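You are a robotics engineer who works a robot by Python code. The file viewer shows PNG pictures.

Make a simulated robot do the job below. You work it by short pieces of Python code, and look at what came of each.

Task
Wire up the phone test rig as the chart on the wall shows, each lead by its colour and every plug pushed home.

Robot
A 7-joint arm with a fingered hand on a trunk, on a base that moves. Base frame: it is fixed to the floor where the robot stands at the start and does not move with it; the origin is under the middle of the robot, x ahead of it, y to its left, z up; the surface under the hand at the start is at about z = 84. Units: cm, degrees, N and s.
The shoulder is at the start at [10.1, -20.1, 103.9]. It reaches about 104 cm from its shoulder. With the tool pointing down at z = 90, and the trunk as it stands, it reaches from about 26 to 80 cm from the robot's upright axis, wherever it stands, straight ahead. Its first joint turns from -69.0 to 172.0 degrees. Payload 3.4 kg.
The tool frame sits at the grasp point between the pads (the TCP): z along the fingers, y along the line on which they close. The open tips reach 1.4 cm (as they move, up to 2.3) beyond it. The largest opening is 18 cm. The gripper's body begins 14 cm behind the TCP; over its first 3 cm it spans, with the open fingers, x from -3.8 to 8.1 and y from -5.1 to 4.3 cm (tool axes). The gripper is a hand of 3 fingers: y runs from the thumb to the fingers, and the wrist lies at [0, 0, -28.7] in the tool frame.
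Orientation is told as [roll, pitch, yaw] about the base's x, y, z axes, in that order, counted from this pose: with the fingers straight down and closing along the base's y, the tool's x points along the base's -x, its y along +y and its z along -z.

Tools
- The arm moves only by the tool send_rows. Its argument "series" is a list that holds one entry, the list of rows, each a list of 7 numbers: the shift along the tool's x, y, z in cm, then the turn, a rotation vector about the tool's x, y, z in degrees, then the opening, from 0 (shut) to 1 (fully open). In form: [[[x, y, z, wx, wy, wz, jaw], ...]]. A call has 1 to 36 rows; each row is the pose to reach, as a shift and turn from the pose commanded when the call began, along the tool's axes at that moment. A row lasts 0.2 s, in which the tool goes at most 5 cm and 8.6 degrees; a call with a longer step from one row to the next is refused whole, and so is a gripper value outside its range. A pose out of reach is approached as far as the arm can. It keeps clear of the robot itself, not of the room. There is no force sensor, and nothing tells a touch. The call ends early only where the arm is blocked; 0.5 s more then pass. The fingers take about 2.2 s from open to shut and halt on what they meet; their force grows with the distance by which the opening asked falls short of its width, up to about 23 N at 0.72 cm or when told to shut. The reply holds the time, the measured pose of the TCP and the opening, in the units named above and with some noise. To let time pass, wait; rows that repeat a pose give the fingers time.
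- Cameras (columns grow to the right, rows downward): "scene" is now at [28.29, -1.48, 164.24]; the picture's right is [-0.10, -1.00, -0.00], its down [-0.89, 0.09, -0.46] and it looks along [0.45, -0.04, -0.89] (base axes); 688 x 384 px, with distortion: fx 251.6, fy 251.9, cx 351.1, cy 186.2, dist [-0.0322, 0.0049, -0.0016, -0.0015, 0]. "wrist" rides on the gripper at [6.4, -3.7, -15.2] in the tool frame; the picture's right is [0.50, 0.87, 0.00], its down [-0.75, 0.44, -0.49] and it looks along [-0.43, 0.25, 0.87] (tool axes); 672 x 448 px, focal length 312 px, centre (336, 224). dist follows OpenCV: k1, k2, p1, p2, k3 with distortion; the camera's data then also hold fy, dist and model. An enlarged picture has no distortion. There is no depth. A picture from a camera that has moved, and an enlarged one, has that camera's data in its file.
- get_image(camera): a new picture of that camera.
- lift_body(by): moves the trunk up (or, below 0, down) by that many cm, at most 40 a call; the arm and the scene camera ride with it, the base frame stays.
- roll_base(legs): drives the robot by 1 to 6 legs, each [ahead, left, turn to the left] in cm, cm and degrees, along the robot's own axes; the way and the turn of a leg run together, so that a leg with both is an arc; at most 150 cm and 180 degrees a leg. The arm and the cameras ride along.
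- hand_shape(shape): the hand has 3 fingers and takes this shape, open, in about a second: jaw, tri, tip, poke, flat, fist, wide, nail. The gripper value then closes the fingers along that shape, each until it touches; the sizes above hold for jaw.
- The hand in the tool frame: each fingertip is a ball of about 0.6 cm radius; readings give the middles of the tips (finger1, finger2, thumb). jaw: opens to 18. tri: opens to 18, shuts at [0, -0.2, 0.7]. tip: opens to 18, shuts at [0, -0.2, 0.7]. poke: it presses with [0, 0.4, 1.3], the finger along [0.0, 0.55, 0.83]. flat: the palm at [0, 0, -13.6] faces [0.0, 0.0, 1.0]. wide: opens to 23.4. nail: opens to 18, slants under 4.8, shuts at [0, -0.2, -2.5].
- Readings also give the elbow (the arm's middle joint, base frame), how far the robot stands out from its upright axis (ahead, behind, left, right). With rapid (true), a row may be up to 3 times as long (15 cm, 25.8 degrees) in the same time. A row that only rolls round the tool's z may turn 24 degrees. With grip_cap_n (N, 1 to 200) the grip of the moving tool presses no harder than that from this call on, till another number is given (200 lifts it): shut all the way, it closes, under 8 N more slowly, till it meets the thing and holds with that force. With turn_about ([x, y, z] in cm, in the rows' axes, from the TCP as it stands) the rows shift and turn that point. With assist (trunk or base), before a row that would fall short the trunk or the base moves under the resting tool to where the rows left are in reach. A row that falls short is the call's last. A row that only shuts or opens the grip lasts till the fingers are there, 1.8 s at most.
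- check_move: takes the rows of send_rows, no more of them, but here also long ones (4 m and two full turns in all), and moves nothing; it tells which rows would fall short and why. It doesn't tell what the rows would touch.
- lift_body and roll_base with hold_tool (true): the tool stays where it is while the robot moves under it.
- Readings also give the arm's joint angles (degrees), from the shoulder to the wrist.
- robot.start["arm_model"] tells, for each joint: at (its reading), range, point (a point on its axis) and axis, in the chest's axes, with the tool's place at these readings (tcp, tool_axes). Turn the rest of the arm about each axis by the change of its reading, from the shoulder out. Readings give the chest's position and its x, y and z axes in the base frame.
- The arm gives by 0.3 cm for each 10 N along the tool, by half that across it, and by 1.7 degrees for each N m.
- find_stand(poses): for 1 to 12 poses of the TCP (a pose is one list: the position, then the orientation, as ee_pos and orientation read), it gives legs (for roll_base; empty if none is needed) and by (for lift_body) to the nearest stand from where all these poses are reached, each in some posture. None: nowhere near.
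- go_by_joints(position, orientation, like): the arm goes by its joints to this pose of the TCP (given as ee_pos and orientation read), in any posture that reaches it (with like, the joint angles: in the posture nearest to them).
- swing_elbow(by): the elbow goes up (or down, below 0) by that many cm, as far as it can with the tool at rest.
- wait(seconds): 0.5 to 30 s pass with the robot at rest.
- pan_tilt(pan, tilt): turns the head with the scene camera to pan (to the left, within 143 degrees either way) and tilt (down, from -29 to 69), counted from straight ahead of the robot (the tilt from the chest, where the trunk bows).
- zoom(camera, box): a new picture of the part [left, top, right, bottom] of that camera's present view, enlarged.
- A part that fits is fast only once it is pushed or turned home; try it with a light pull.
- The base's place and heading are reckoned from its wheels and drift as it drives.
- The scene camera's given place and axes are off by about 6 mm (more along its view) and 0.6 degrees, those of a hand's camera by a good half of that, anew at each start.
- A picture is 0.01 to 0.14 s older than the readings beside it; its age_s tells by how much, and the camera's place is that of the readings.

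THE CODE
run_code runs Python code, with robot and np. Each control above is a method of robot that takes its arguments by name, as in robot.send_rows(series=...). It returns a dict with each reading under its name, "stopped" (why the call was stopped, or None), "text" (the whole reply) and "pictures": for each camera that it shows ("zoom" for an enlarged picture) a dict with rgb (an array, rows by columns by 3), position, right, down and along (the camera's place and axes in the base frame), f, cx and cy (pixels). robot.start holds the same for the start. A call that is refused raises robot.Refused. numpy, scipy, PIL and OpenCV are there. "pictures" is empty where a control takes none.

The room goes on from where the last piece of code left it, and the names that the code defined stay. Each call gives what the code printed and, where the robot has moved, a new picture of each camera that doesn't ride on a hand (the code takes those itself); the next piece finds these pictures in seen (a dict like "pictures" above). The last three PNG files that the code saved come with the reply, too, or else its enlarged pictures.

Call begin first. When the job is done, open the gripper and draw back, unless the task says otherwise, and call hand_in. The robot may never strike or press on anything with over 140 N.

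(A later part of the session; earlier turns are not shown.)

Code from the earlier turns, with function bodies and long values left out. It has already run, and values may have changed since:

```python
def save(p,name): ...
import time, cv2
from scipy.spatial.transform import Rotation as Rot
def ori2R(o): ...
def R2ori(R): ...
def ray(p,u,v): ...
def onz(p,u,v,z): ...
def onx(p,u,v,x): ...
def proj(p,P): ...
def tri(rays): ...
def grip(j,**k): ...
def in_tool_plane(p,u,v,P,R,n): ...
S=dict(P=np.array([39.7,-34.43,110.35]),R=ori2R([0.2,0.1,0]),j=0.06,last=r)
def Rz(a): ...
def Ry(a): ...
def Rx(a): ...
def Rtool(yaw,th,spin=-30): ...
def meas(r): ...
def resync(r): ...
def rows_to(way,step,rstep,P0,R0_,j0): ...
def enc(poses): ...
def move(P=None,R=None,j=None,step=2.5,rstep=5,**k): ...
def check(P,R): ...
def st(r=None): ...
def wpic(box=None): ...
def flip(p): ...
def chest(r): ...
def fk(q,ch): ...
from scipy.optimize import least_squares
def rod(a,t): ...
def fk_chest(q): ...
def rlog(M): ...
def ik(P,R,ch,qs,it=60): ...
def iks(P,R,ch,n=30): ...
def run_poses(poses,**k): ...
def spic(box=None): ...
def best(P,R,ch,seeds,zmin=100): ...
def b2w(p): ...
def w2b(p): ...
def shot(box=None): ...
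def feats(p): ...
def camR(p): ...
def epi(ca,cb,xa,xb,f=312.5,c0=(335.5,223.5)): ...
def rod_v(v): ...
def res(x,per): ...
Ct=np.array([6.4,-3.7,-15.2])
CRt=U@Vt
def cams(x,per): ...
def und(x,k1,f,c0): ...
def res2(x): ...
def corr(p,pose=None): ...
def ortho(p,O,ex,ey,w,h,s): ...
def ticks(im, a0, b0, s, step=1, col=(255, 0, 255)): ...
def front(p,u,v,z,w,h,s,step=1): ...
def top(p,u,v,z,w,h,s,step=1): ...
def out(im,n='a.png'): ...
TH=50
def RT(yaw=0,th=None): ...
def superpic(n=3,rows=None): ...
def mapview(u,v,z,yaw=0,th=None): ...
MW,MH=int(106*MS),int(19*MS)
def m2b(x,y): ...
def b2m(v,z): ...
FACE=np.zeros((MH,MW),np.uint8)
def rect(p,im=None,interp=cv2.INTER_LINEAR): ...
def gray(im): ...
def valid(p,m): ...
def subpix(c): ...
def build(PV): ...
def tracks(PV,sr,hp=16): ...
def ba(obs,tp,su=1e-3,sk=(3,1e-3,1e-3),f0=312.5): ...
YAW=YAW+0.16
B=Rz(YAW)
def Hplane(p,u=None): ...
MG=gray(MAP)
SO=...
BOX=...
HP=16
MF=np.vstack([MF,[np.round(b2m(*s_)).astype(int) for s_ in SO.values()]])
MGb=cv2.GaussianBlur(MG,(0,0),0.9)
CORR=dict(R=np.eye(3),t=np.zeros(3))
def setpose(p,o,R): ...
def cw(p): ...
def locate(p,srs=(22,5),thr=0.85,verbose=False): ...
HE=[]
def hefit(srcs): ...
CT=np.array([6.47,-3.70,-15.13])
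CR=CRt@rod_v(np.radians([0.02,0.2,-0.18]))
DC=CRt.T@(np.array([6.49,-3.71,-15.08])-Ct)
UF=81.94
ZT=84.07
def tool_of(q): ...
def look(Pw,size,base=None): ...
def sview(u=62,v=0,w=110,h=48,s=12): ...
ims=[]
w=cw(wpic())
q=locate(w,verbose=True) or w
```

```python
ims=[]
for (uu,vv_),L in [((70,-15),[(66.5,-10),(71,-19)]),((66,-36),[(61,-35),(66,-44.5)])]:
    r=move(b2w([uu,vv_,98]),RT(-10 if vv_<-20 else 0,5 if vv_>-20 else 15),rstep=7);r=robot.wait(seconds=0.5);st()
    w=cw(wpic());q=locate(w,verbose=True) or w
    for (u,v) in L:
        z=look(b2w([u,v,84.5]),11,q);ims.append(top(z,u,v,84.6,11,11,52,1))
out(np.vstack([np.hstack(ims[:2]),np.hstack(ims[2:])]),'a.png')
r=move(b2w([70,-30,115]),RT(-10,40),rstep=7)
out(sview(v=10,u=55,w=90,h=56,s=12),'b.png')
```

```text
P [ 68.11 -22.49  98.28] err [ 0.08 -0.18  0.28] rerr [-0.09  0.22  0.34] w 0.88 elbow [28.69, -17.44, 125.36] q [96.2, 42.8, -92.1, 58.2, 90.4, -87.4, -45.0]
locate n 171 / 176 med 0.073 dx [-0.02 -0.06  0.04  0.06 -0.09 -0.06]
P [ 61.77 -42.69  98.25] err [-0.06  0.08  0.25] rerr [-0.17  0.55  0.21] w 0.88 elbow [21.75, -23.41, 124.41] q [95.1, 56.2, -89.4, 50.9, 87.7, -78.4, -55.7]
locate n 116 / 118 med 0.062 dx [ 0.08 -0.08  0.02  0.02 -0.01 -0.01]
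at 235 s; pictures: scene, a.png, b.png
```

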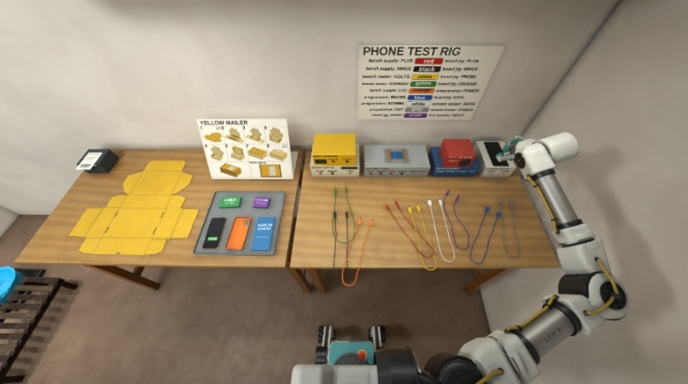

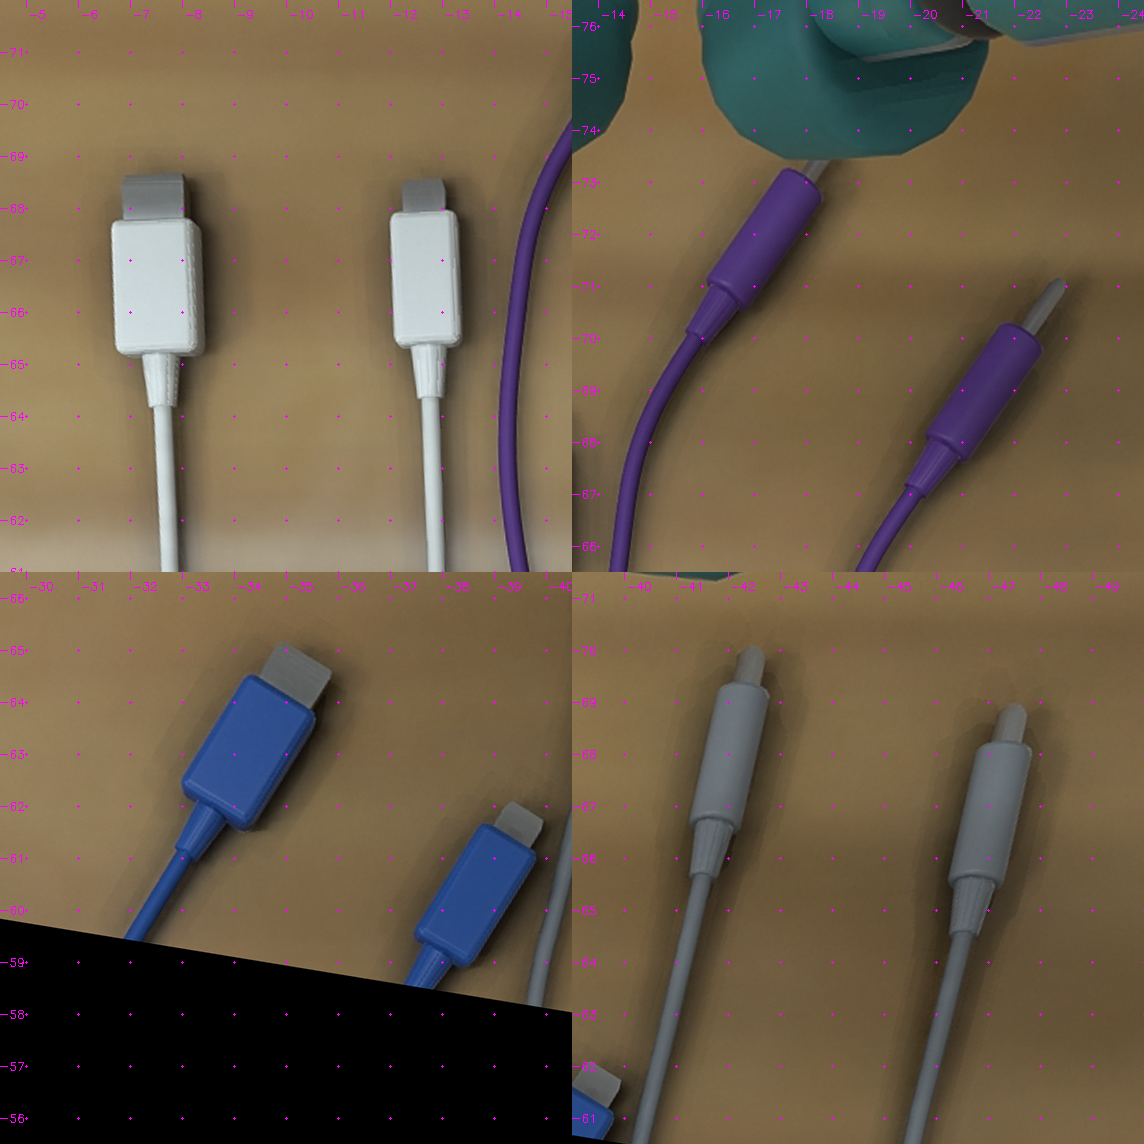

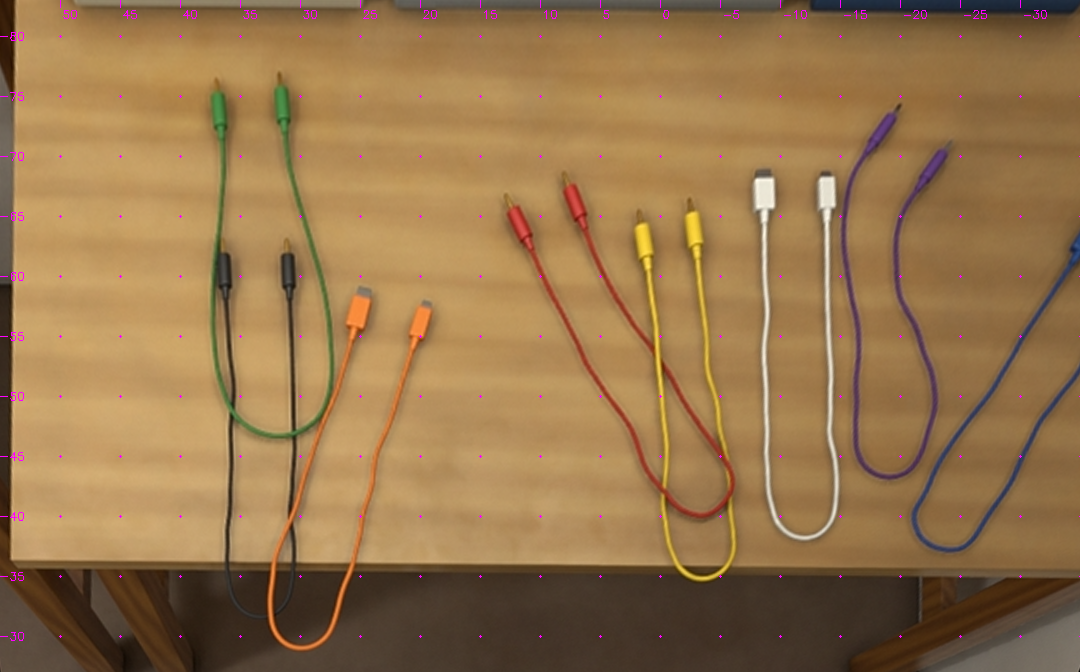

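```python
TT=np.array([-0.8660254,0.5,0]);EZ=np.array([0,0,1.])
TY=dict(ban=dict(w=1.1,h=1.1,pin=1.4,rnd=True),jack=dict(w=0.9,h=0.9,pin=1.1,rnd=True),bar=dict(w=0.95,h=0.95,pin=0.8,rnd=True),A=dict(w=1.6,h=0.8,pin=0.9,rnd=False),C=dict(w=1.2,h=0.65,pin=0.65,rnd=False))
def r_s(ty): return (TY[ty]['w']/2+0.6)/0.8660254
def pinch(ty): return 0.7*EZ-0.5*r_s(ty)*TT
def jr(r): return max(0.0,(r-0.6)/9)
def here(verbose=False,srs=(22,5)):
    w=cw(wpic());q=locate(w,srs=srs,verbose=verbose)
    return q if q is not None else w
def survey(u,v,yaw=0,size=8,zc=84.6,s=60,dz=13):
    r=move(b2w([u+3.5,v,ZT+dz]),RT(yaw,8),rstep=7,step=3);S['last']=robot.wait(seconds=0.5)
    q=here(True);z=look(b2w([u,v,zc]),size,q);return z,top(z,u,v,zc,size,size,s,1)
z,im=survey(65.7,7.8);st();out(im)
def plugfit(z,u,v,yaw,ty,s=60):
    """fit body rectangle in a top view; returns rear-centre (u,v), yaw"""
    T=TY[ty];zc=ZT+T['h']/2
    im=cv2.GaussianBlur(ortho(z,b2w([u,v,zc]),b2w([0,-1,0]),b2w([-1,0,0]),8,8,s).astype(np.float32),(0,0),1.2)
    from scipy.ndimage import map_coordinates
    def samp(P): 
        c=[4*s-(P[:,0]-u)*s,4*s-(P[:,1]-v)*s];return np.stack([map_coordinates(im[...,k],c,order=1,mode='nearest') for k in range(3)],1)
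    al=np.r_[np.linspace(-1.1,1.1,20),np.linspace(-1.1,1.1,20),[1.3]*8,[-1.3]*4];w=T['w']/2
    la=np.r_[[w]*20,[-w]*20,np.linspace(-w+.08,w-.08,8),[-w+.06,-w+.12,w-.12,w-.06]];na=np.r_[[0]*40,[1]*8,[-1]*4];nl=np.r_[[1]*20,[-1]*20,[0]*12]
    def sc(x):
        a=np.array([np.cos(np.radians(x[2]*20)),np.sin(np.radians(x[2]*20))]);l=np.array([-a[1],a[0]])
        P=x[:2]+al[:,None]*a+la[:,None]*l;N=na[:,None]*a+nl[:,None]*l
        return -np.mean(np.sqrt(np.linalg.norm(samp(P+0.05*N)-samp(P-0.05*N),axis=1)))
    from scipy.optimize import minimize
    c=sorted([(sc(np.array([u+a,v+b,(yaw+c_)/20])),u+a,v+b,(yaw+c_)/20) for a in np.arange(-.7,.71,.1) for b in np.arange(-.7,.71,.07) for c_ in (-8,-4,0,4,8)])[:4]
    x=min([minimize(sc,np.array(c_[1:]),method='Nelder-Mead',options=dict(initial_simplex=np.array(c_[1:])+np.vstack([np.zeros(3),np.eye(3)*0.05]))) for c_ in c],key=lambda r:r.fun).x
    a=np.array([np.cos(np.radians(x[2]*20)),np.sin(np.radians(x[2]*20))]);l=np.array([-a[1],a[0]])
    o=top(z,u,v,zc,8,8,s,1)
    pp=np.array([x[:2]+i*1.3*a+j*w*l for i,j in((1,1),(1,-1),(-1,-1),(-1,1))])
    cv2.polylines(o,[np.round(np.c_[4*s-(pp[:,1]-v)*s,4*s-(pp[:,0]-u)*s]*16).astype(np.int32)],True,(0,255,255),1,cv2.LINE_AA,4)
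    return x[:2],x[2]*20,o
c,yw,o=plugfit(z,65.7,7.8,18,'ban');print(c,yw);out(o)
```

```text
locate n 166 / 170 med 0.094 dx [-0.09  0.08  0.01  0.02  0.12 -0.03]
P [69.68  0.48 97.19] err [0.04 0.03 0.12] rerr [0.07 0.47 0.18] w 0.88 elbow [31.66, -13.76, 123.82] q [90.8, 35.5, -87.0, 81.1, 83.0, -86.7, -14.6]
[65.74  8.21] 21.637068245170965
at 239 s; pictures: scene, a.png
```

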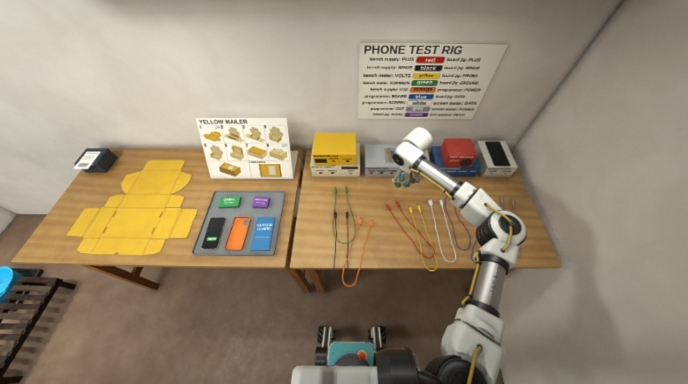

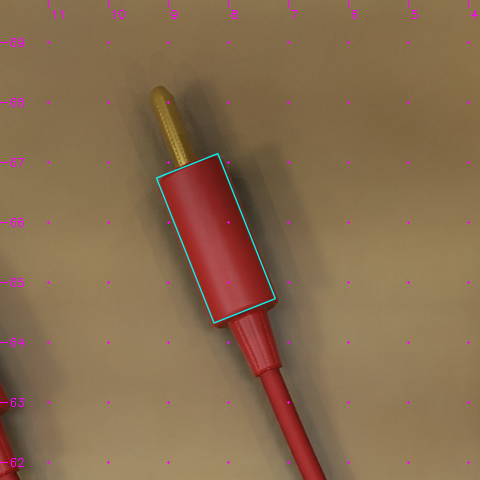

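```python
def servo(P,R,n=3,tol=0.04,step=2.0,verbose=False):
    """bring the true (camera-measured) tool pose to P,R"""
    for i in range(n+1):
        S['last']=robot.wait(seconds=0.5);q=here();Pm,Rm=tool_of(q);e=P-Pm;er=np.degrees(rlog(R@Rm.T))
        if verbose: print('servo',w2b(e),er,q.get('n'))
        if i==n or (np.linalg.norm(e)<tol and np.linalg.norm(er)<0.25): return q
        move(S['P']+e,rod_v(np.radians(er))@S['R'],step=step)
        if not S['ok']: return q
def adir(yaw): return b2w([np.cos(np.radians(yaw)),np.sin(np.radians(yaw)),0])
def grasp_pose(c,yw,ty,back=0.7,th=None):
    R=RT(yw,th);pp=b2w([c[0],c[1],ZT+0.6])-back*adir(yw);return pp-R@pinch(ty),R
def handview(): 
    return flip(corr(wpic([264,152,408,248])))
Pg,Rg=grasp_pose(c,yw,'ban')
r=move(Pg+[0,0,6],Rg,j=jr(r_s('ban')+0.45));r=move(Pg+[0,0,1.6],step=1.5)
q=servo(Pg+[0,0,1.6],Rg,verbose=True);st()
a=handview()['rgb']
r=move(S['P']-[0,0,1.3],step=0.7);q=servo(Pg+[0,0,0.3],Rg,verbose=True,n=1);print(r['fingertips'])
b=handview()['rgb'];out(np.hstack([a,b]))
```

```text
servo [0.13 0.14 0.04] [ 0.13 -0.24 -0.23] 83
servo [-0.02  0.06 -0.02] [ 0.   -0.04  0.15] 84
servo [-0.01 -0.04 -0.01] [0.   0.06 0.15] 82
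servo [-0.    0.01  0.01] [-0.07 -0.13 -0.37] 86
P [65.42  0.98 87.25] err [-0.16 -0.17  0.01] rerr [-0.01  0.45  0.29] w 2.31 elbow [14.78, -24.7, 113.67] q [60.1, 62.5, -87.6, 112.5, 21.5, -35.2, -0.1]
servo [-0.01 -0.01  0.07] [-0.05  0.   -0.36] 82
servo [-0.01  0.   -0.03] [-0.11  0.01  0.15] 90
[[1.58, 0.91, 0.77], [-1.61, 0.95, 0.73], [0.0, -1.81, 0.69]]
at 249 s; pictures: scene, a.png
```

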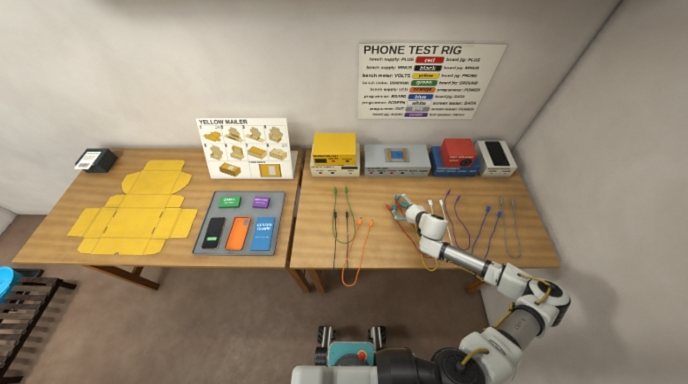

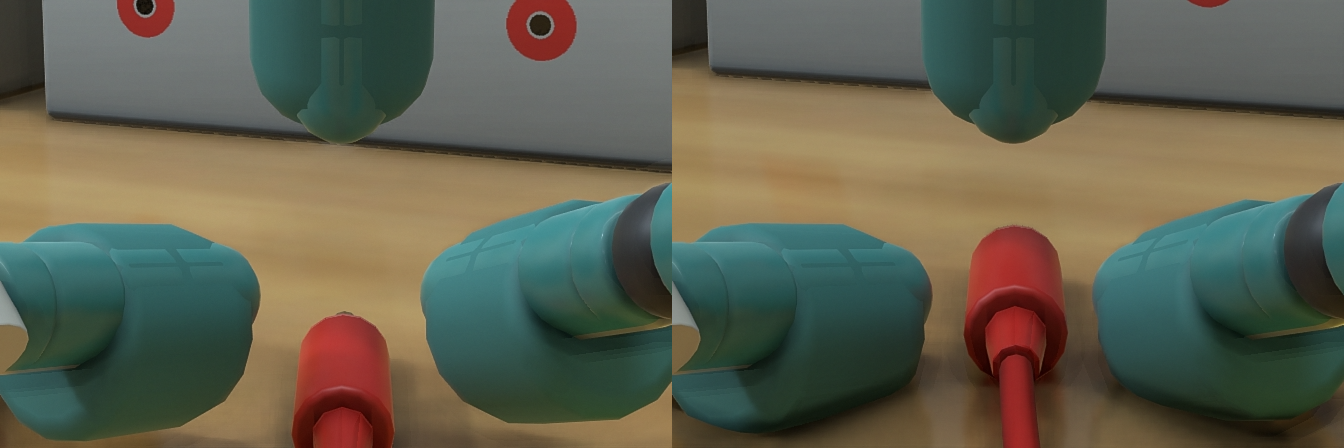

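```python
def handview(): 
    return flip(corr(wpic([279,164,391,238.67])))
r=move(S['P']-[0,0,0.3],step=0.5);robot.wait(seconds=0.5);q=here();print(w2b(tool_of(q)[0]-Pg))
h0=handview()
r=move(j=jr(0.88));r=robot.wait(seconds=0.5);print(r['fingertips'],r['gripper_width']);q=here();print(w2b(tool_of(q)[0]-Pg))
h1=handview()
r=move(S['P']+[0,0,0.8],step=0.4);r=move(S['P']+[0,0,1.7],step=0.8);r=robot.wait(seconds=0.5);print(r['fingertips'],r['gripper_width'])
h2=handview()
s=spic();u,v=proj(s,S['P']);zs=spic([u-30,v-22,u+30,v+18])
out(np.vstack([np.hstack([h0['rgb'],h1['rgb']]),np.hstack([h2['rgb'],cv2.resize(zs['rgb'],(672,448))])]))
```

```text
[-0.04 -0.02  0.15]
[[0.42, 0.71, 0.68], [-0.25, 0.05, 0.46], [0.0, -0.89, 0.58]] 0.88
[-0.05  0.03  0.1 ]
[[0.81, 0.53, 0.77], [-0.8, 0.43, 0.74], [-0.03, -0.88, 0.69]] 0.51
at 255 s; pictures: scene, a.png
```

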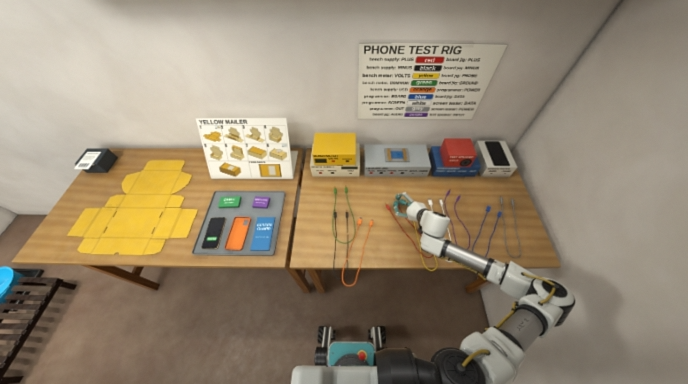

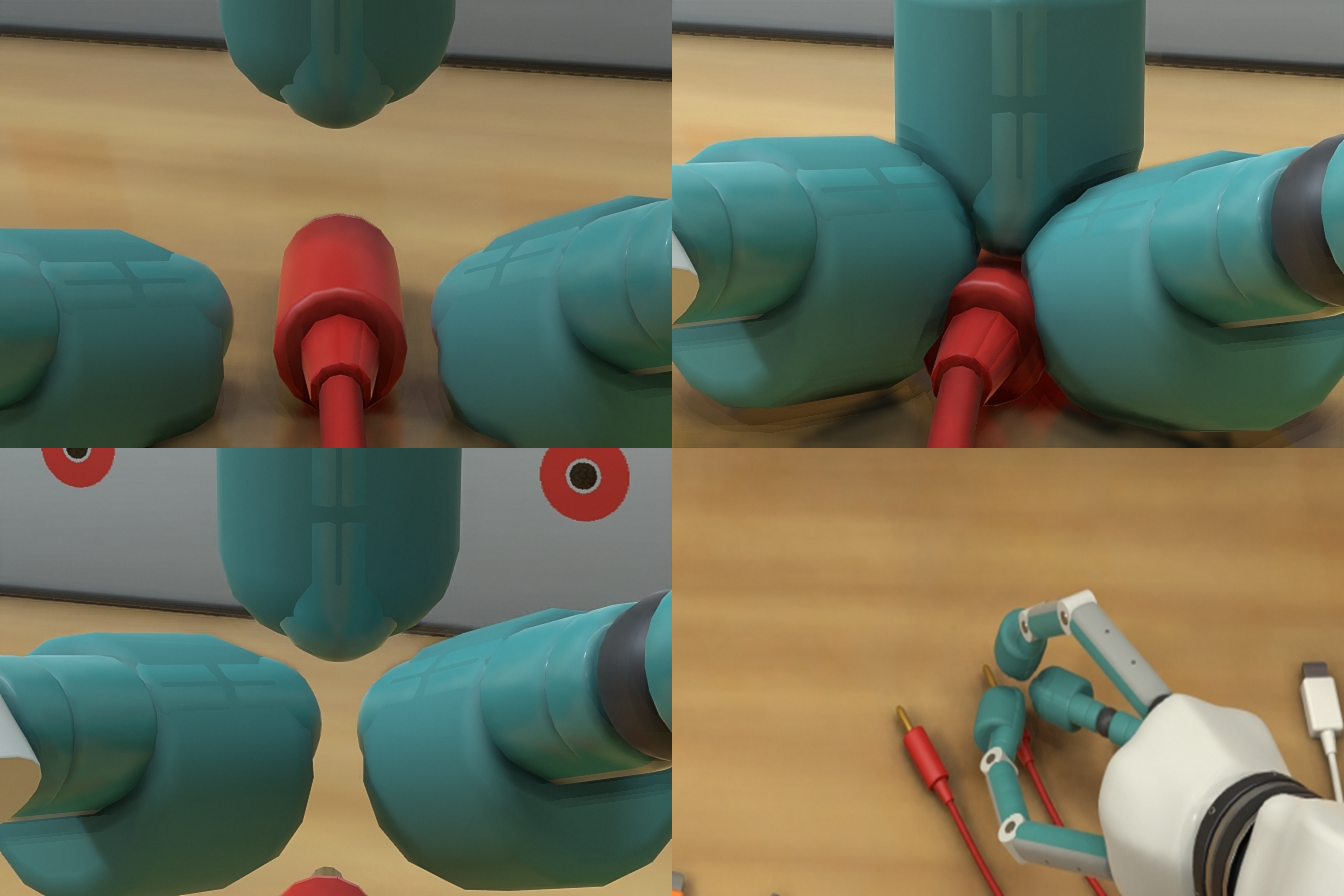

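```python
r=move(S['P']+[0,0,5],j=jr(1.78))
z,im=survey(65.7,8.2);c,yw,o=plugfit(z,65.7,8.2,18,'ban');print(c,yw)
def descend(c,yw,ty,back=0.7,th=None,gap=0.45):
    Pg,Rg=grasp_pose(c,yw,ty,back,th)
    move(Pg+[0,0,6],Rg,j=jr(r_s(ty)+gap),rstep=7);move(Pg+[0,0,1.6],step=1.5)
    servo(Pg+[0,0,1.6],Rg,n=1);move(S['P']-[0,0,1.2],step=0.7);servo(Pg+[0,0,0.4],Rg,n=1);return Pg,Rg
Pg,Rg=descend(c,yw,'ban')
r=move(S['P']-[0,0,0.5],step=0.5);r=robot.wait(seconds=0.5);q=here();print(w2b(tool_of(q)[0]-Pg),r['fingertips'])
hs=[handview()['rgb']]
for rr in (1.5,1.33,1.16):
    r=move(j=jr(rr),grip_cap_n=5);r=robot.wait(seconds=1);q=here();print(rr,w2b(tool_of(q)[0]-Pg),r['fingertips'],r['gripper_width']);hs.append(handview()['rgb'])
out(np.vstack([np.hstack(hs[:2]),np.hstack(hs[2:])]))
```

```text
locate n 160 / 166 med 0.115 dx [ 0.02  0.04  0.12  0.09 -0.1  -0.04]
[65.87  8.47] 20.64972700893386
[-0.06 -0.06  0.17] [[1.48, 0.92, 0.79], [-1.5, 0.93, 0.6], [0.06, -1.71, 0.73]]
1.5 [-0.12  0.12  0.09] [[1.34, 0.86, 0.7], [-1.39, 0.86, 0.82], [-0.02, -1.51, 0.72]] 1.79
1.33 [-0.01  0.09 -0.02] [[1.21, 0.64, 0.75], [-1.17, 0.58, 0.79], [-0.04, -1.3, 0.67]] 1.49
1.16 [-0.    0.03 -0.13] [[0.96, 0.68, 0.66], [-0.54, 0.24, 0.48], [0.01, -1.16, 0.68]] 1.23
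at 272 s; pictures: scene, a.png
```

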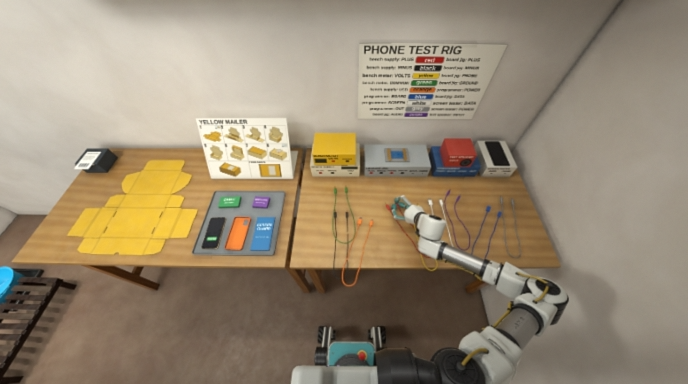

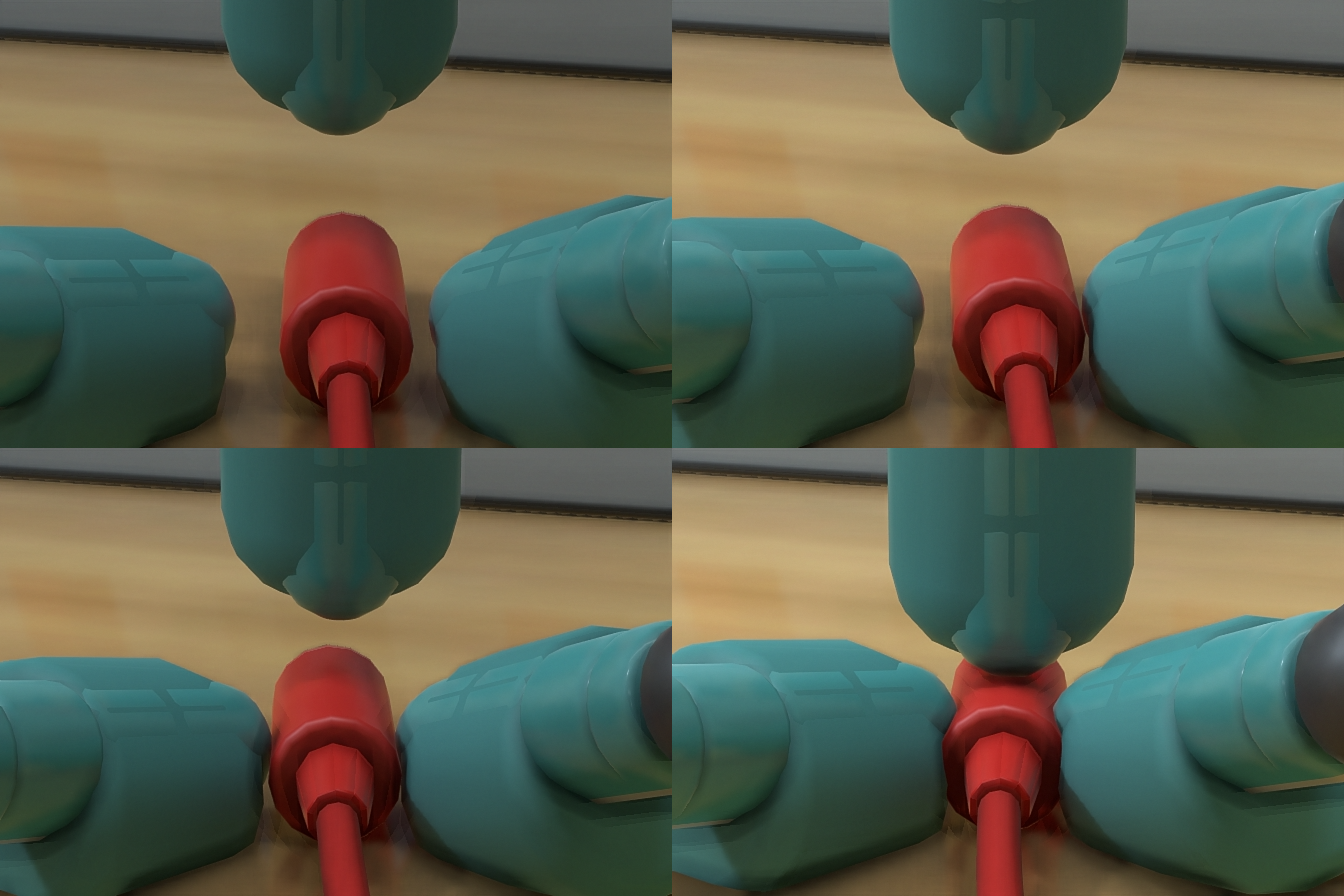

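```python
hs=[]
for dz in (0.6,2.4):
    r=move(S['P']+[0,0,dz],step=0.4);r=robot.wait(seconds=1);print(r['fingertips'],r['gripper_width']);hs.append(handview()['rgb'])
r=robot.wait(seconds=4);print(r['fingertips'],r['gripper_width']);hs.append(handview()['rgb'])
s=spic();u,v=proj(s,S['P']);zs=spic([u-30,v-22,u+30,v+18]);hs.append(cv2.resize(zs['rgb'],(672,448)))
out(np.vstack([np.hstack(hs[:2]),np.hstack(hs[2:])]))
```

```text
[[1.01, 0.58, 0.7], [-0.54, 0.24, 0.48], [-0.02, -1.19, 0.69]] 1.23
[[1.01, 0.58, 0.7], [-0.54, 0.24, 0.48], [-0.02, -1.19, 0.69]] 1.23
[[1.13, 0.56, 0.62], [-0.69, 0.37, 0.61], [-0.02, -1.19, 0.69]] 1.21
at 281 s; pictures: scene, a.png
```

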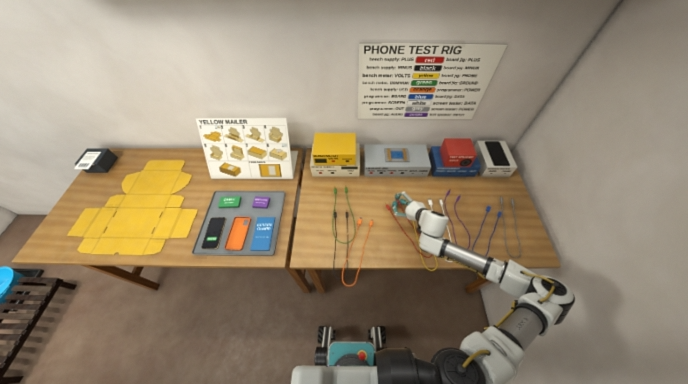

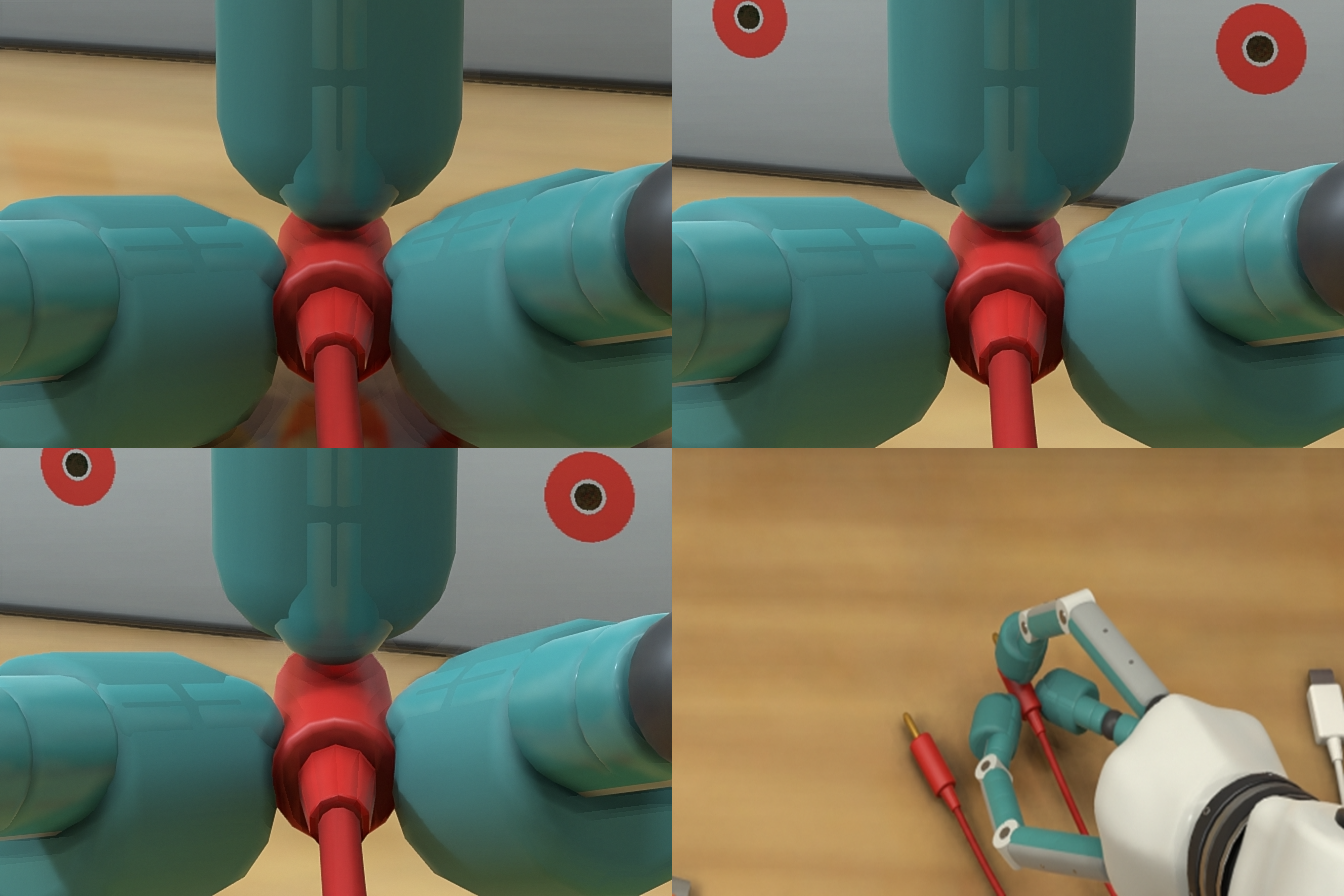

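```python
from scipy.ndimage import map_coordinates
from scipy.optimize import minimize
def Hframe(th=None):
    return Rtool(0,TH if th is None else th,-30).T   # columns: a,l,up in tool frame
def handpic():
    z=corr(wpic([279,164,391,238.67]));return flip(setpose(z,CT,CR))   # pose in tool frame
def plugR(x,th=None): return Hframe(th)@Rz(x[3])@Ry(-x[4])@Rx(x[5] if len(x)>5 else 0)
def plugP(x,th=None): return Hframe(th)@np.array(x[:3])       # rear-face centre, tool frame
def circ(a,r,t0,t1,n):
    t=np.radians(np.linspace(t0,t1,n));P=np.c_[np.full(n,a),r*np.sin(t),r*np.cos(t)];return P,np.c_[np.zeros(n),np.cos(t),-np.sin(t)]
def seg(p,q,n):
    p,q=np.array(p,float),np.array(q,float);return p+(q-p)*np.linspace(0,1,n)[:,None],np.tile((q-p)/np.linalg.norm(q-p),(n,1))
def model(ty):
    T=TY[ty];E=[];r1,r2=T.get('r1',0.36),T.get('r2',0.245);w,h=T['w']/2,T['h']/2
    if T['rnd']:
        E+=[circ(0.05,w,-150,150,40),circ(2.55,w,-80,80,30),seg((0.1,w,0),(2.5,w,0),14),seg((0.1,-w,0),(2.5,-w,0),14)]
    else:
        b=0.06
        E+=[seg((0.05,w-b,h),(0.05,-w+b,h),16),seg((2.55,w-b,h),(2.55,-w+b,h),24),seg((0.05,w-b,-h),(0.05,0.4,-h),6),seg((0.05,-w+b,-h),(0.05,-0.4,-h),6)]
        for s_ in (1,-1): E+=[seg((0.1,s_*w,h-0.04),(2.5,s_*w,h-0.04),14),seg((0.05,s_*w,h-b),(0.05,s_*w,-h+b),8)]
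    E+=[circ(0,r1,-95,95,24),circ(-1.0,r2,-130,130,30)]
    for s_ in (1,-1): E.append(seg((-0.1,s_*(r1-0.012),0),(-0.9,s_*(r2+0.012),0),8))
    return np.vstack([e[0] for e in E]),np.vstack([e[1] for e in E])
def projn(p,Q):
    q=(Q-p['position'])@camR(p);return np.array([p['cx'],p['cy']])+p['f']*q[:,:2]/q[:,2:]
def teal(im):
    h=cv2.cvtColor(im,cv2.COLOR_RGB2HSV);return (h[...,0]>80)&(h[...,0]<100)&(h[...,1]>60)
def overlay(p,ty,x,th=None,crop=True,extra=None):
    Pm,_=model(ty);im=cv2.resize((255*(p['rgb']/255.)**0.6).astype(np.uint8),None,fx=2,fy=2,interpolation=cv2.INTER_CUBIC)
    uv=projn(p,plugP(x,th)+Pm@plugR(x,th).T)*2+0.5
    for a in uv: cv2.circle(im,tuple(np.round(a*16).astype(int)),18,(255,255,0),-1,cv2.LINE_AA,4)
    t=projn(p,(plugP(x,th)+plugR(x,th)@[2.6+TY[ty]['pin'],0,0])[None])[0]*2
    cv2.drawMarker(im,tuple(t.astype(int)),(0,255,255),cv2.MARKER_CROSS,14,1)
    if extra is not None: cv2.drawMarker(im,tuple((np.array(extra)*2).astype(int)),(255,0,255),cv2.MARKER_TILTED_CROSS,14,1)
    return im[296:896,442:902] if crop else im
def handfit(p,ty,x0,th=None,sig=(0.15,0.3,0.3,6,6,4),starts=25,seed=0):
    Pm,Tm=model(ty);im=(p['rgb'].astype(np.float32)/255)**0.6;tm=cv2.dilate(teal(p['rgb']).astype(np.uint8),np.ones((5,5),np.uint8)).astype(np.float32)
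    x0=np.array(x0,float);sig=np.array(sig[:len(x0)],float);L={}
    for sb in (3,1.2):
        g=cv2.GaussianBlur(im,(0,0),sb);L[sb]=(cv2.Sobel(g,cv2.CV_32F,1,0)*sb,cv2.Sobel(g,cv2.CV_32F,0,1)*sb)
    def sc(y,sb):
        x=x0+y*sig;Q=plugP(x,th)+Pm@plugR(x,th).T;uv=projn(p,Q);t=projn(p,Q+0.01*Tm@plugR(x,th).T)-uv;t/=np.linalg.norm(t,axis=1)[:,None]
        mx,my=uv[:,0].astype(np.float32)[None],uv[:,1].astype(np.float32)[None]
        gx=cv2.remap(L[sb][0],mx,my,cv2.INTER_LINEAR)[0];gy=cv2.remap(L[sb][1],mx,my,cv2.INTER_LINEAR)[0];m=cv2.remap(tm,mx,my,cv2.INTER_LINEAR)[0]
        gn=np.linalg.norm(gx*t[:,1:]-gy*t[:,:1],axis=1);gt=np.linalg.norm(gx*t[:,:1]+gy*t[:,1:],axis=1)
        v=np.sqrt(np.minimum(gn,0.6)+0.01)-0.7*np.sqrt(np.minimum(gt,0.6)+0.01)
        return -np.mean(v*(1-m)+0.12*m)+0.003*np.sum(y*y)
    rng=np.random.default_rng(seed);n=len(x0)
    c=sorted([(sc(y,3),i,y) for i,y in enumerate(rng.normal(size=(3000,n))*0.5)],key=lambda a:a[0])[:starts];res=[]
    for _,_,y in c:
        y=minimize(sc,y,args=(3,),method='Nelder-Mead',options=dict(initial_simplex=y+np.vstack([np.zeros(n),np.eye(n)*0.2]),xatol=0.02,fatol=1e-4,maxfev=200)).x
        o=minimize(sc,y,args=(1.2,),method='Nelder-Mead',options=dict(initial_simplex=y+np.vstack([np.zeros(n),np.eye(n)*0.1]),xatol=0.005,fatol=1e-5,maxfev=400));res.append((o.fun,x0+o.x*sig))
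    res.sort(key=lambda a:a[0]);return res[0][1],res
def x_nom(ty,back=0.7,th=None):
    pp=Hframe(th).T@pinch(ty);x=[pp[0]-(1.3-back),0,pp[2]-0.6+TY[ty]['h']/2,0,0];return np.array(x+([] if TY[ty]['rnd'] else [0]))
def tipH(x,ty): return np.array(x[:3])+Rz(x[3])@Ry(-x[4])@[2.6+TY[ty]['pin'],0,0]
hp=handpic();t=time.time();x,res=handfit(hp,'ban',x_nom('ban'));print(time.time()-t,x_nom('ban'))
for f_,x_ in res[:8]: print(round(f_,4),x_,tipH(x_,'ban'))
h0p=setpose(h0,CT,np.c_[-CR[:,0],-CR[:,1],CR[:,2]]);x2,res=handfit(h0p,'ban',x_nom('ban'))
for f_,x_ in res[:4]: print(round(f_,4),x_,tipH(x_,'ban'))
out(np.hstack([overlay(hp,'ban',x),overlay(h0p,'ban',x2)]))
```

```text
5.694627285003662 [-0.49  0.   -1.01  0.    0.  ]
-0.3556 [-0.54  0.02 -1.16  1.81  2.09] [ 3.46  0.15 -1.01]
-0.3554 [-0.53  0.02 -1.16  1.81  2.14] [ 3.47  0.15 -1.01]
-0.3554 [-0.56  0.02 -1.15  1.82  2.06] [ 3.43  0.15 -1.01]
-0.3553 [-0.52  0.02 -1.16  1.82  2.14] [ 3.47  0.15 -1.02]
-0.3549 [-0.51  0.02 -1.17  1.82  2.14] [ 3.48  0.15 -1.02]
-0.3547 [-0.52  0.02 -1.17  1.84  2.2 ] [ 3.48  0.15 -1.01]
-0.3545 [-0.53  0.02 -1.16  1.85  2.22] [ 3.47  0.15 -1.01]
-0.3543 [-0.5   0.02 -1.17  1.8   2.17] [ 3.5   0.15 -1.02]
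-0.3771 [-0.68 -0.02 -1.29  0.16  1.88] [ 3.32 -0.01 -1.16]
-0.3746 [-0.63 -0.02 -1.31  0.15  1.98] [ 3.36 -0.01 -1.17]
-0.3745 [-0.66 -0.03 -1.28  0.19  1.5 ] [ 3.34 -0.02 -1.18]
-0.3742 [-0.63 -0.02 -1.31  0.15  1.94] [ 3.37 -0.01 -1.17]
at 281 s; pictures: a.png
```

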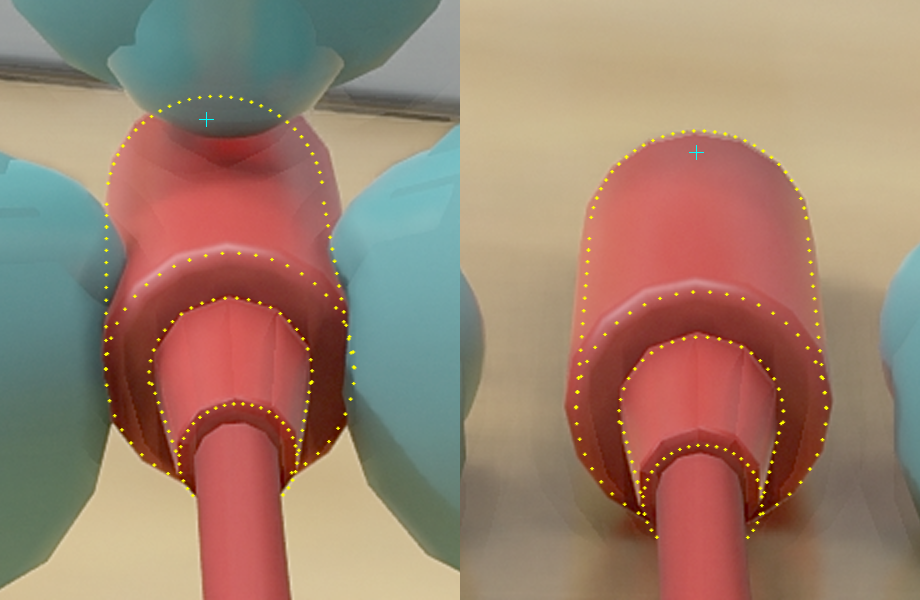

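```python
TY['ban'].update(w=1.18,h=1.18,r1=0.36,r2=0.262)
def model(ty):
    T=TY[ty];E=[];r1,r2=T.get('r1',0.36),T.get('r2',0.262);w,h=T['w']/2,T['h']/2
    if T['rnd']:
        E+=[circ(0.08,w,70,150,14),circ(0.08,w,-150,-70,14),circ(0.02,w-0.035,-50,50,14),circ(2.53,w,-80,80,44),seg((0.1,w,0),(2.5,w,0),14),seg((0.1,-w,0),(2.5,-w,0),14)]
    else:
        b=0.1
        E+=[seg((0.02,w-b,h-0.03),(0.02,-w+b,h-0.03),16),seg((2.53,w-b,h),(2.53,-w+b,h),24),seg((0.06,w-b,-h),(0.06,0.4,-h),6),seg((0.06,-w+b,-h),(0.06,-0.4,-h),6)]
        for s_ in (1,-1): E+=[seg((0.1,s_*w,h-0.07),(2.5,s_*w,h-0.07),14),seg((0.07,s_*w,h-b),(0.07,s_*w,-h+b),8)]
    E+=[circ(0,r1,-95,95,24),circ(-1.0,r2,-100,100,26)]
    for s_ in (1,-1): E.append(seg((-0.1,s_*(r1-0.012),0),(-0.9,s_*(r2+0.012),0),8))
    return np.vstack([e[0] for e in E]),np.vstack([e[1] for e in E])
x,res=handfit(hp,'ban',x_nom('ban'),starts=12);print(x_nom('ban'))
for f_,x_ in res[:6]: print(round(f_,4),x_,tipH(x_,'ban'))
x2,res=handfit(h0p,'ban',x_nom('ban'),starts=12)
for f_,x_ in res[:4]: print(round(f_,4),x_,tipH(x_,'ban'))
out(np.hstack([overlay(hp,'ban',x),overlay(h0p,'ban',x2)]))
```

```text
[-0.51  0.   -0.99  0.    0.  ]
-0.3754 [-0.46  0.02 -1.19  1.2   2.37] [ 3.54  0.1  -1.02]
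-0.3754 [-0.47  0.02 -1.19  1.19  2.33] [ 3.53  0.1  -1.02]
-0.3753 [-0.47  0.02 -1.18  1.17  2.3 ] [ 3.52  0.1  -1.02]
-0.3753 [-0.41  0.02 -1.2   1.19  2.4 ] [ 3.58  0.1  -1.03]
-0.3751 [-0.35  0.02 -1.22  1.21  2.42] [ 3.64  0.1  -1.05]
-0.3748 [-0.36  0.02 -1.21  1.2   2.39] [ 3.63  0.1  -1.05]
-0.5211 [-0.46 -0.01 -1.35  0.04  0.49] [ 3.54 -0.01 -1.31]
-0.521 [-0.37 -0.01 -1.38  0.15  0.6 ] [ 3.63 -0.   -1.34]
-0.5209 [-0.4  -0.01 -1.37  0.1   0.54] [ 3.6  -0.   -1.33]
-0.5209 [-0.46 -0.01 -1.35  0.03  0.48] [ 3.54 -0.01 -1.32]
at 281 s; pictures: a.png
```

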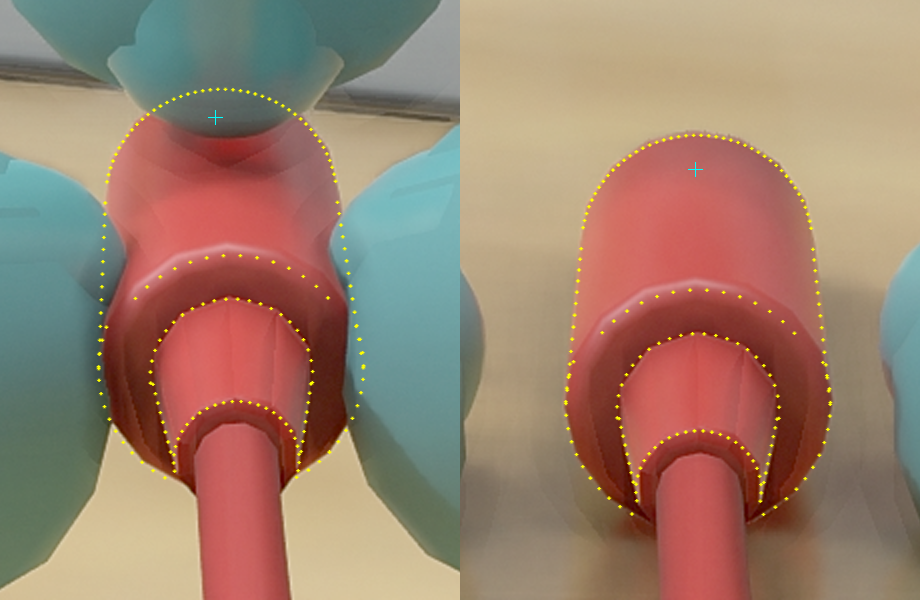

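```python
def sock(k): return b2w([UF,*SO[k]])
def align_pose(k,x,ty,gap,th=None):
    Rp=B;R=Rp@plugR(x,th).T
    tip=plugP(x,th)+plugR(x,th)@[2.6+TY[ty]['pin'],0,0]
    return sock(k)-b2w([gap,0,0])-R@tip,R
def tipstate(k,x,ty,q,th=None):
    P,R=tool_of(q);Rp=B.T@R@plugR(x,th);tip=w2b(P+R@(plugP(x,th)+plugR(x,th)@[2.6+TY[ty]['pin'],0,0])-sock(k))
    return tip,Rot.from_matrix(Rp).as_euler('ZYX',degrees=True)*[1,-1,1]
P,R=align_pose('jP',x,'ban',1.5)
r=move(S['P']+[0,0,2],step=1);r=move(P+[0,0,1.5]-b2w([2,0,0]),R,step=1.2,rstep=3);r=move(P,R,step=1);r=robot.wait(seconds=1);st();print(r['fingertips'])
hp=handpic();x,res=handfit(hp,'ban',x,starts=8);print(x,tipH(x,'ban'))
q=here(True);print(tipstate('jP',x,'ban',q))
s=spic();u,v=proj(s,sock('jP'));zs=spic([u-24,v-12,u+24,v+24])
o=overlay(hp,'ban',x)
out(np.hstack([o,cv2.resize(zs['rgb'],(800,600))]));save(flip(wpic([168,112,504,336])),'b.png')
```

```text
P [78.54 11.75 88.09] err [-0.09 -0.1  -0.16] rerr [-0.09  0.42  0.01] w 1.19 elbow [30.71, -10.73, 110.14] q [67.4, 29.9, -87.5, 90.1, 21.3, -63.7, 17.9]
[[1.05, 0.6, 0.69], [-0.43, 0.29, 0.5], [-0.02, -1.19, 0.69]]
[-0.36  0.02 -1.24 -0.07  5.43] [ 3.62  0.01 -0.86]
locate n 107 / 112 med 0.058 dx [-0.01  0.03  0.02  0.07  0.07 -0.07]
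(array([-1.51, -0.19, -0.06]), array([-1.07,  2.83, -0.23]))
at 287 s; pictures: scene, a.png, b.png
```

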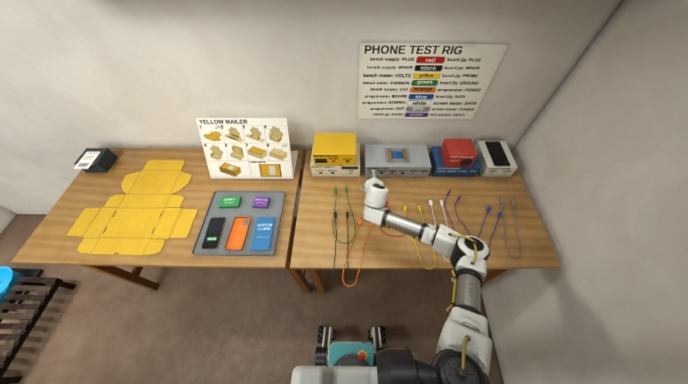

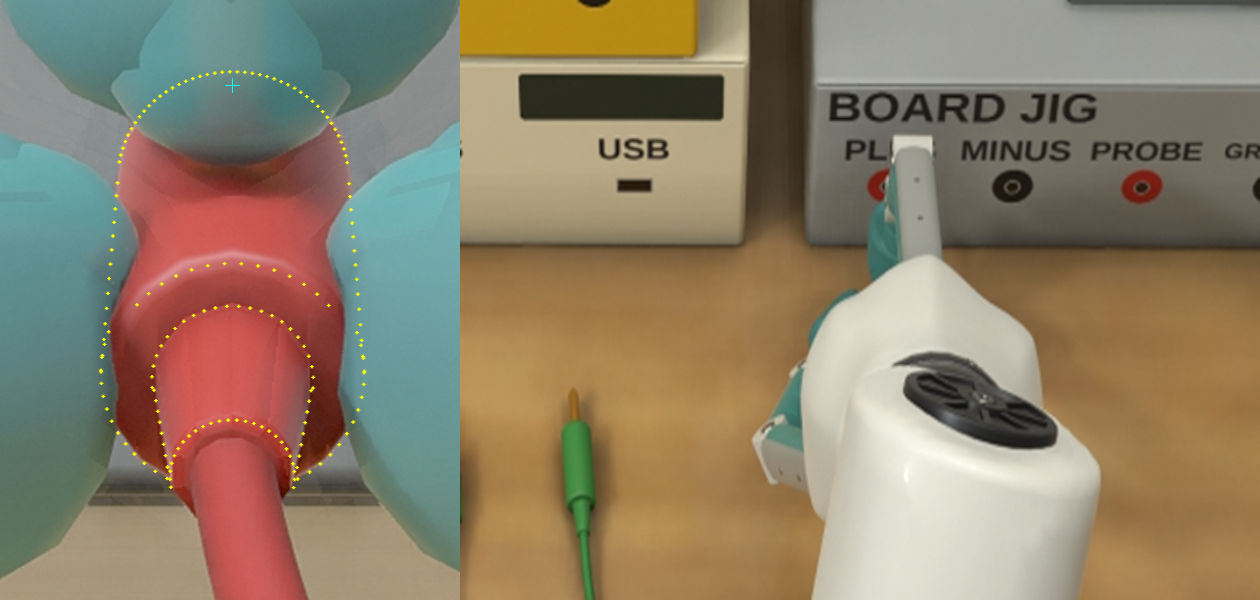

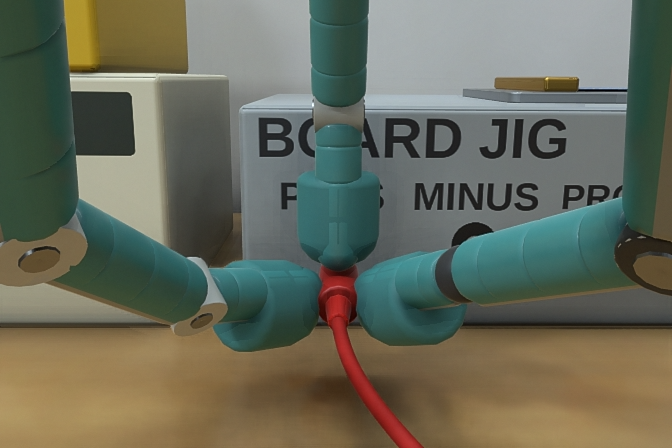

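```python
def refit(x,ty,th=None,starts=4):
    hp=handpic();x,res=handfit(hp,ty,x,th,sig=(0.06,0.15,0.15,4,4,3),starts=starts);return x,hp,res[0][0]
for i in range(4):
    r=robot.wait(seconds=1.5);x,hp,f_=refit(x,'ban');print(r['fingertips'],x,tipH(x,'ban'),round(f_,3))
```

```text
[[1.05, 0.6, 0.69], [-0.43, 0.29, 0.5], [-0.02, -1.19, 0.69]] [-0.36  0.02 -1.24 -0.07  5.44] [ 3.63  0.01 -0.87] -0.298
[[1.05, 0.6, 0.69], [-0.43, 0.29, 0.5], [-0.02, -1.19, 0.69]] [-0.34  0.01 -1.25 -0.06  5.43] [ 3.64  0.01 -0.87] -0.296
[[1.05, 0.6, 0.69], [-0.43, 0.29, 0.5], [-0.02, -1.19, 0.69]] [-0.34  0.01 -1.25 -0.06  5.46] [ 3.65  0.01 -0.87] -0.299
[[1.05, 0.6, 0.69], [-0.43, 0.29, 0.5], [-0.02, -1.19, 0.69]] [-0.33  0.01 -1.25 -0.08  5.51] [ 3.65  0.01 -0.87] -0.294
at 293 s; pictures: scene, 573_zoom.png, 575_zoom.png, 577_zoom.png
```

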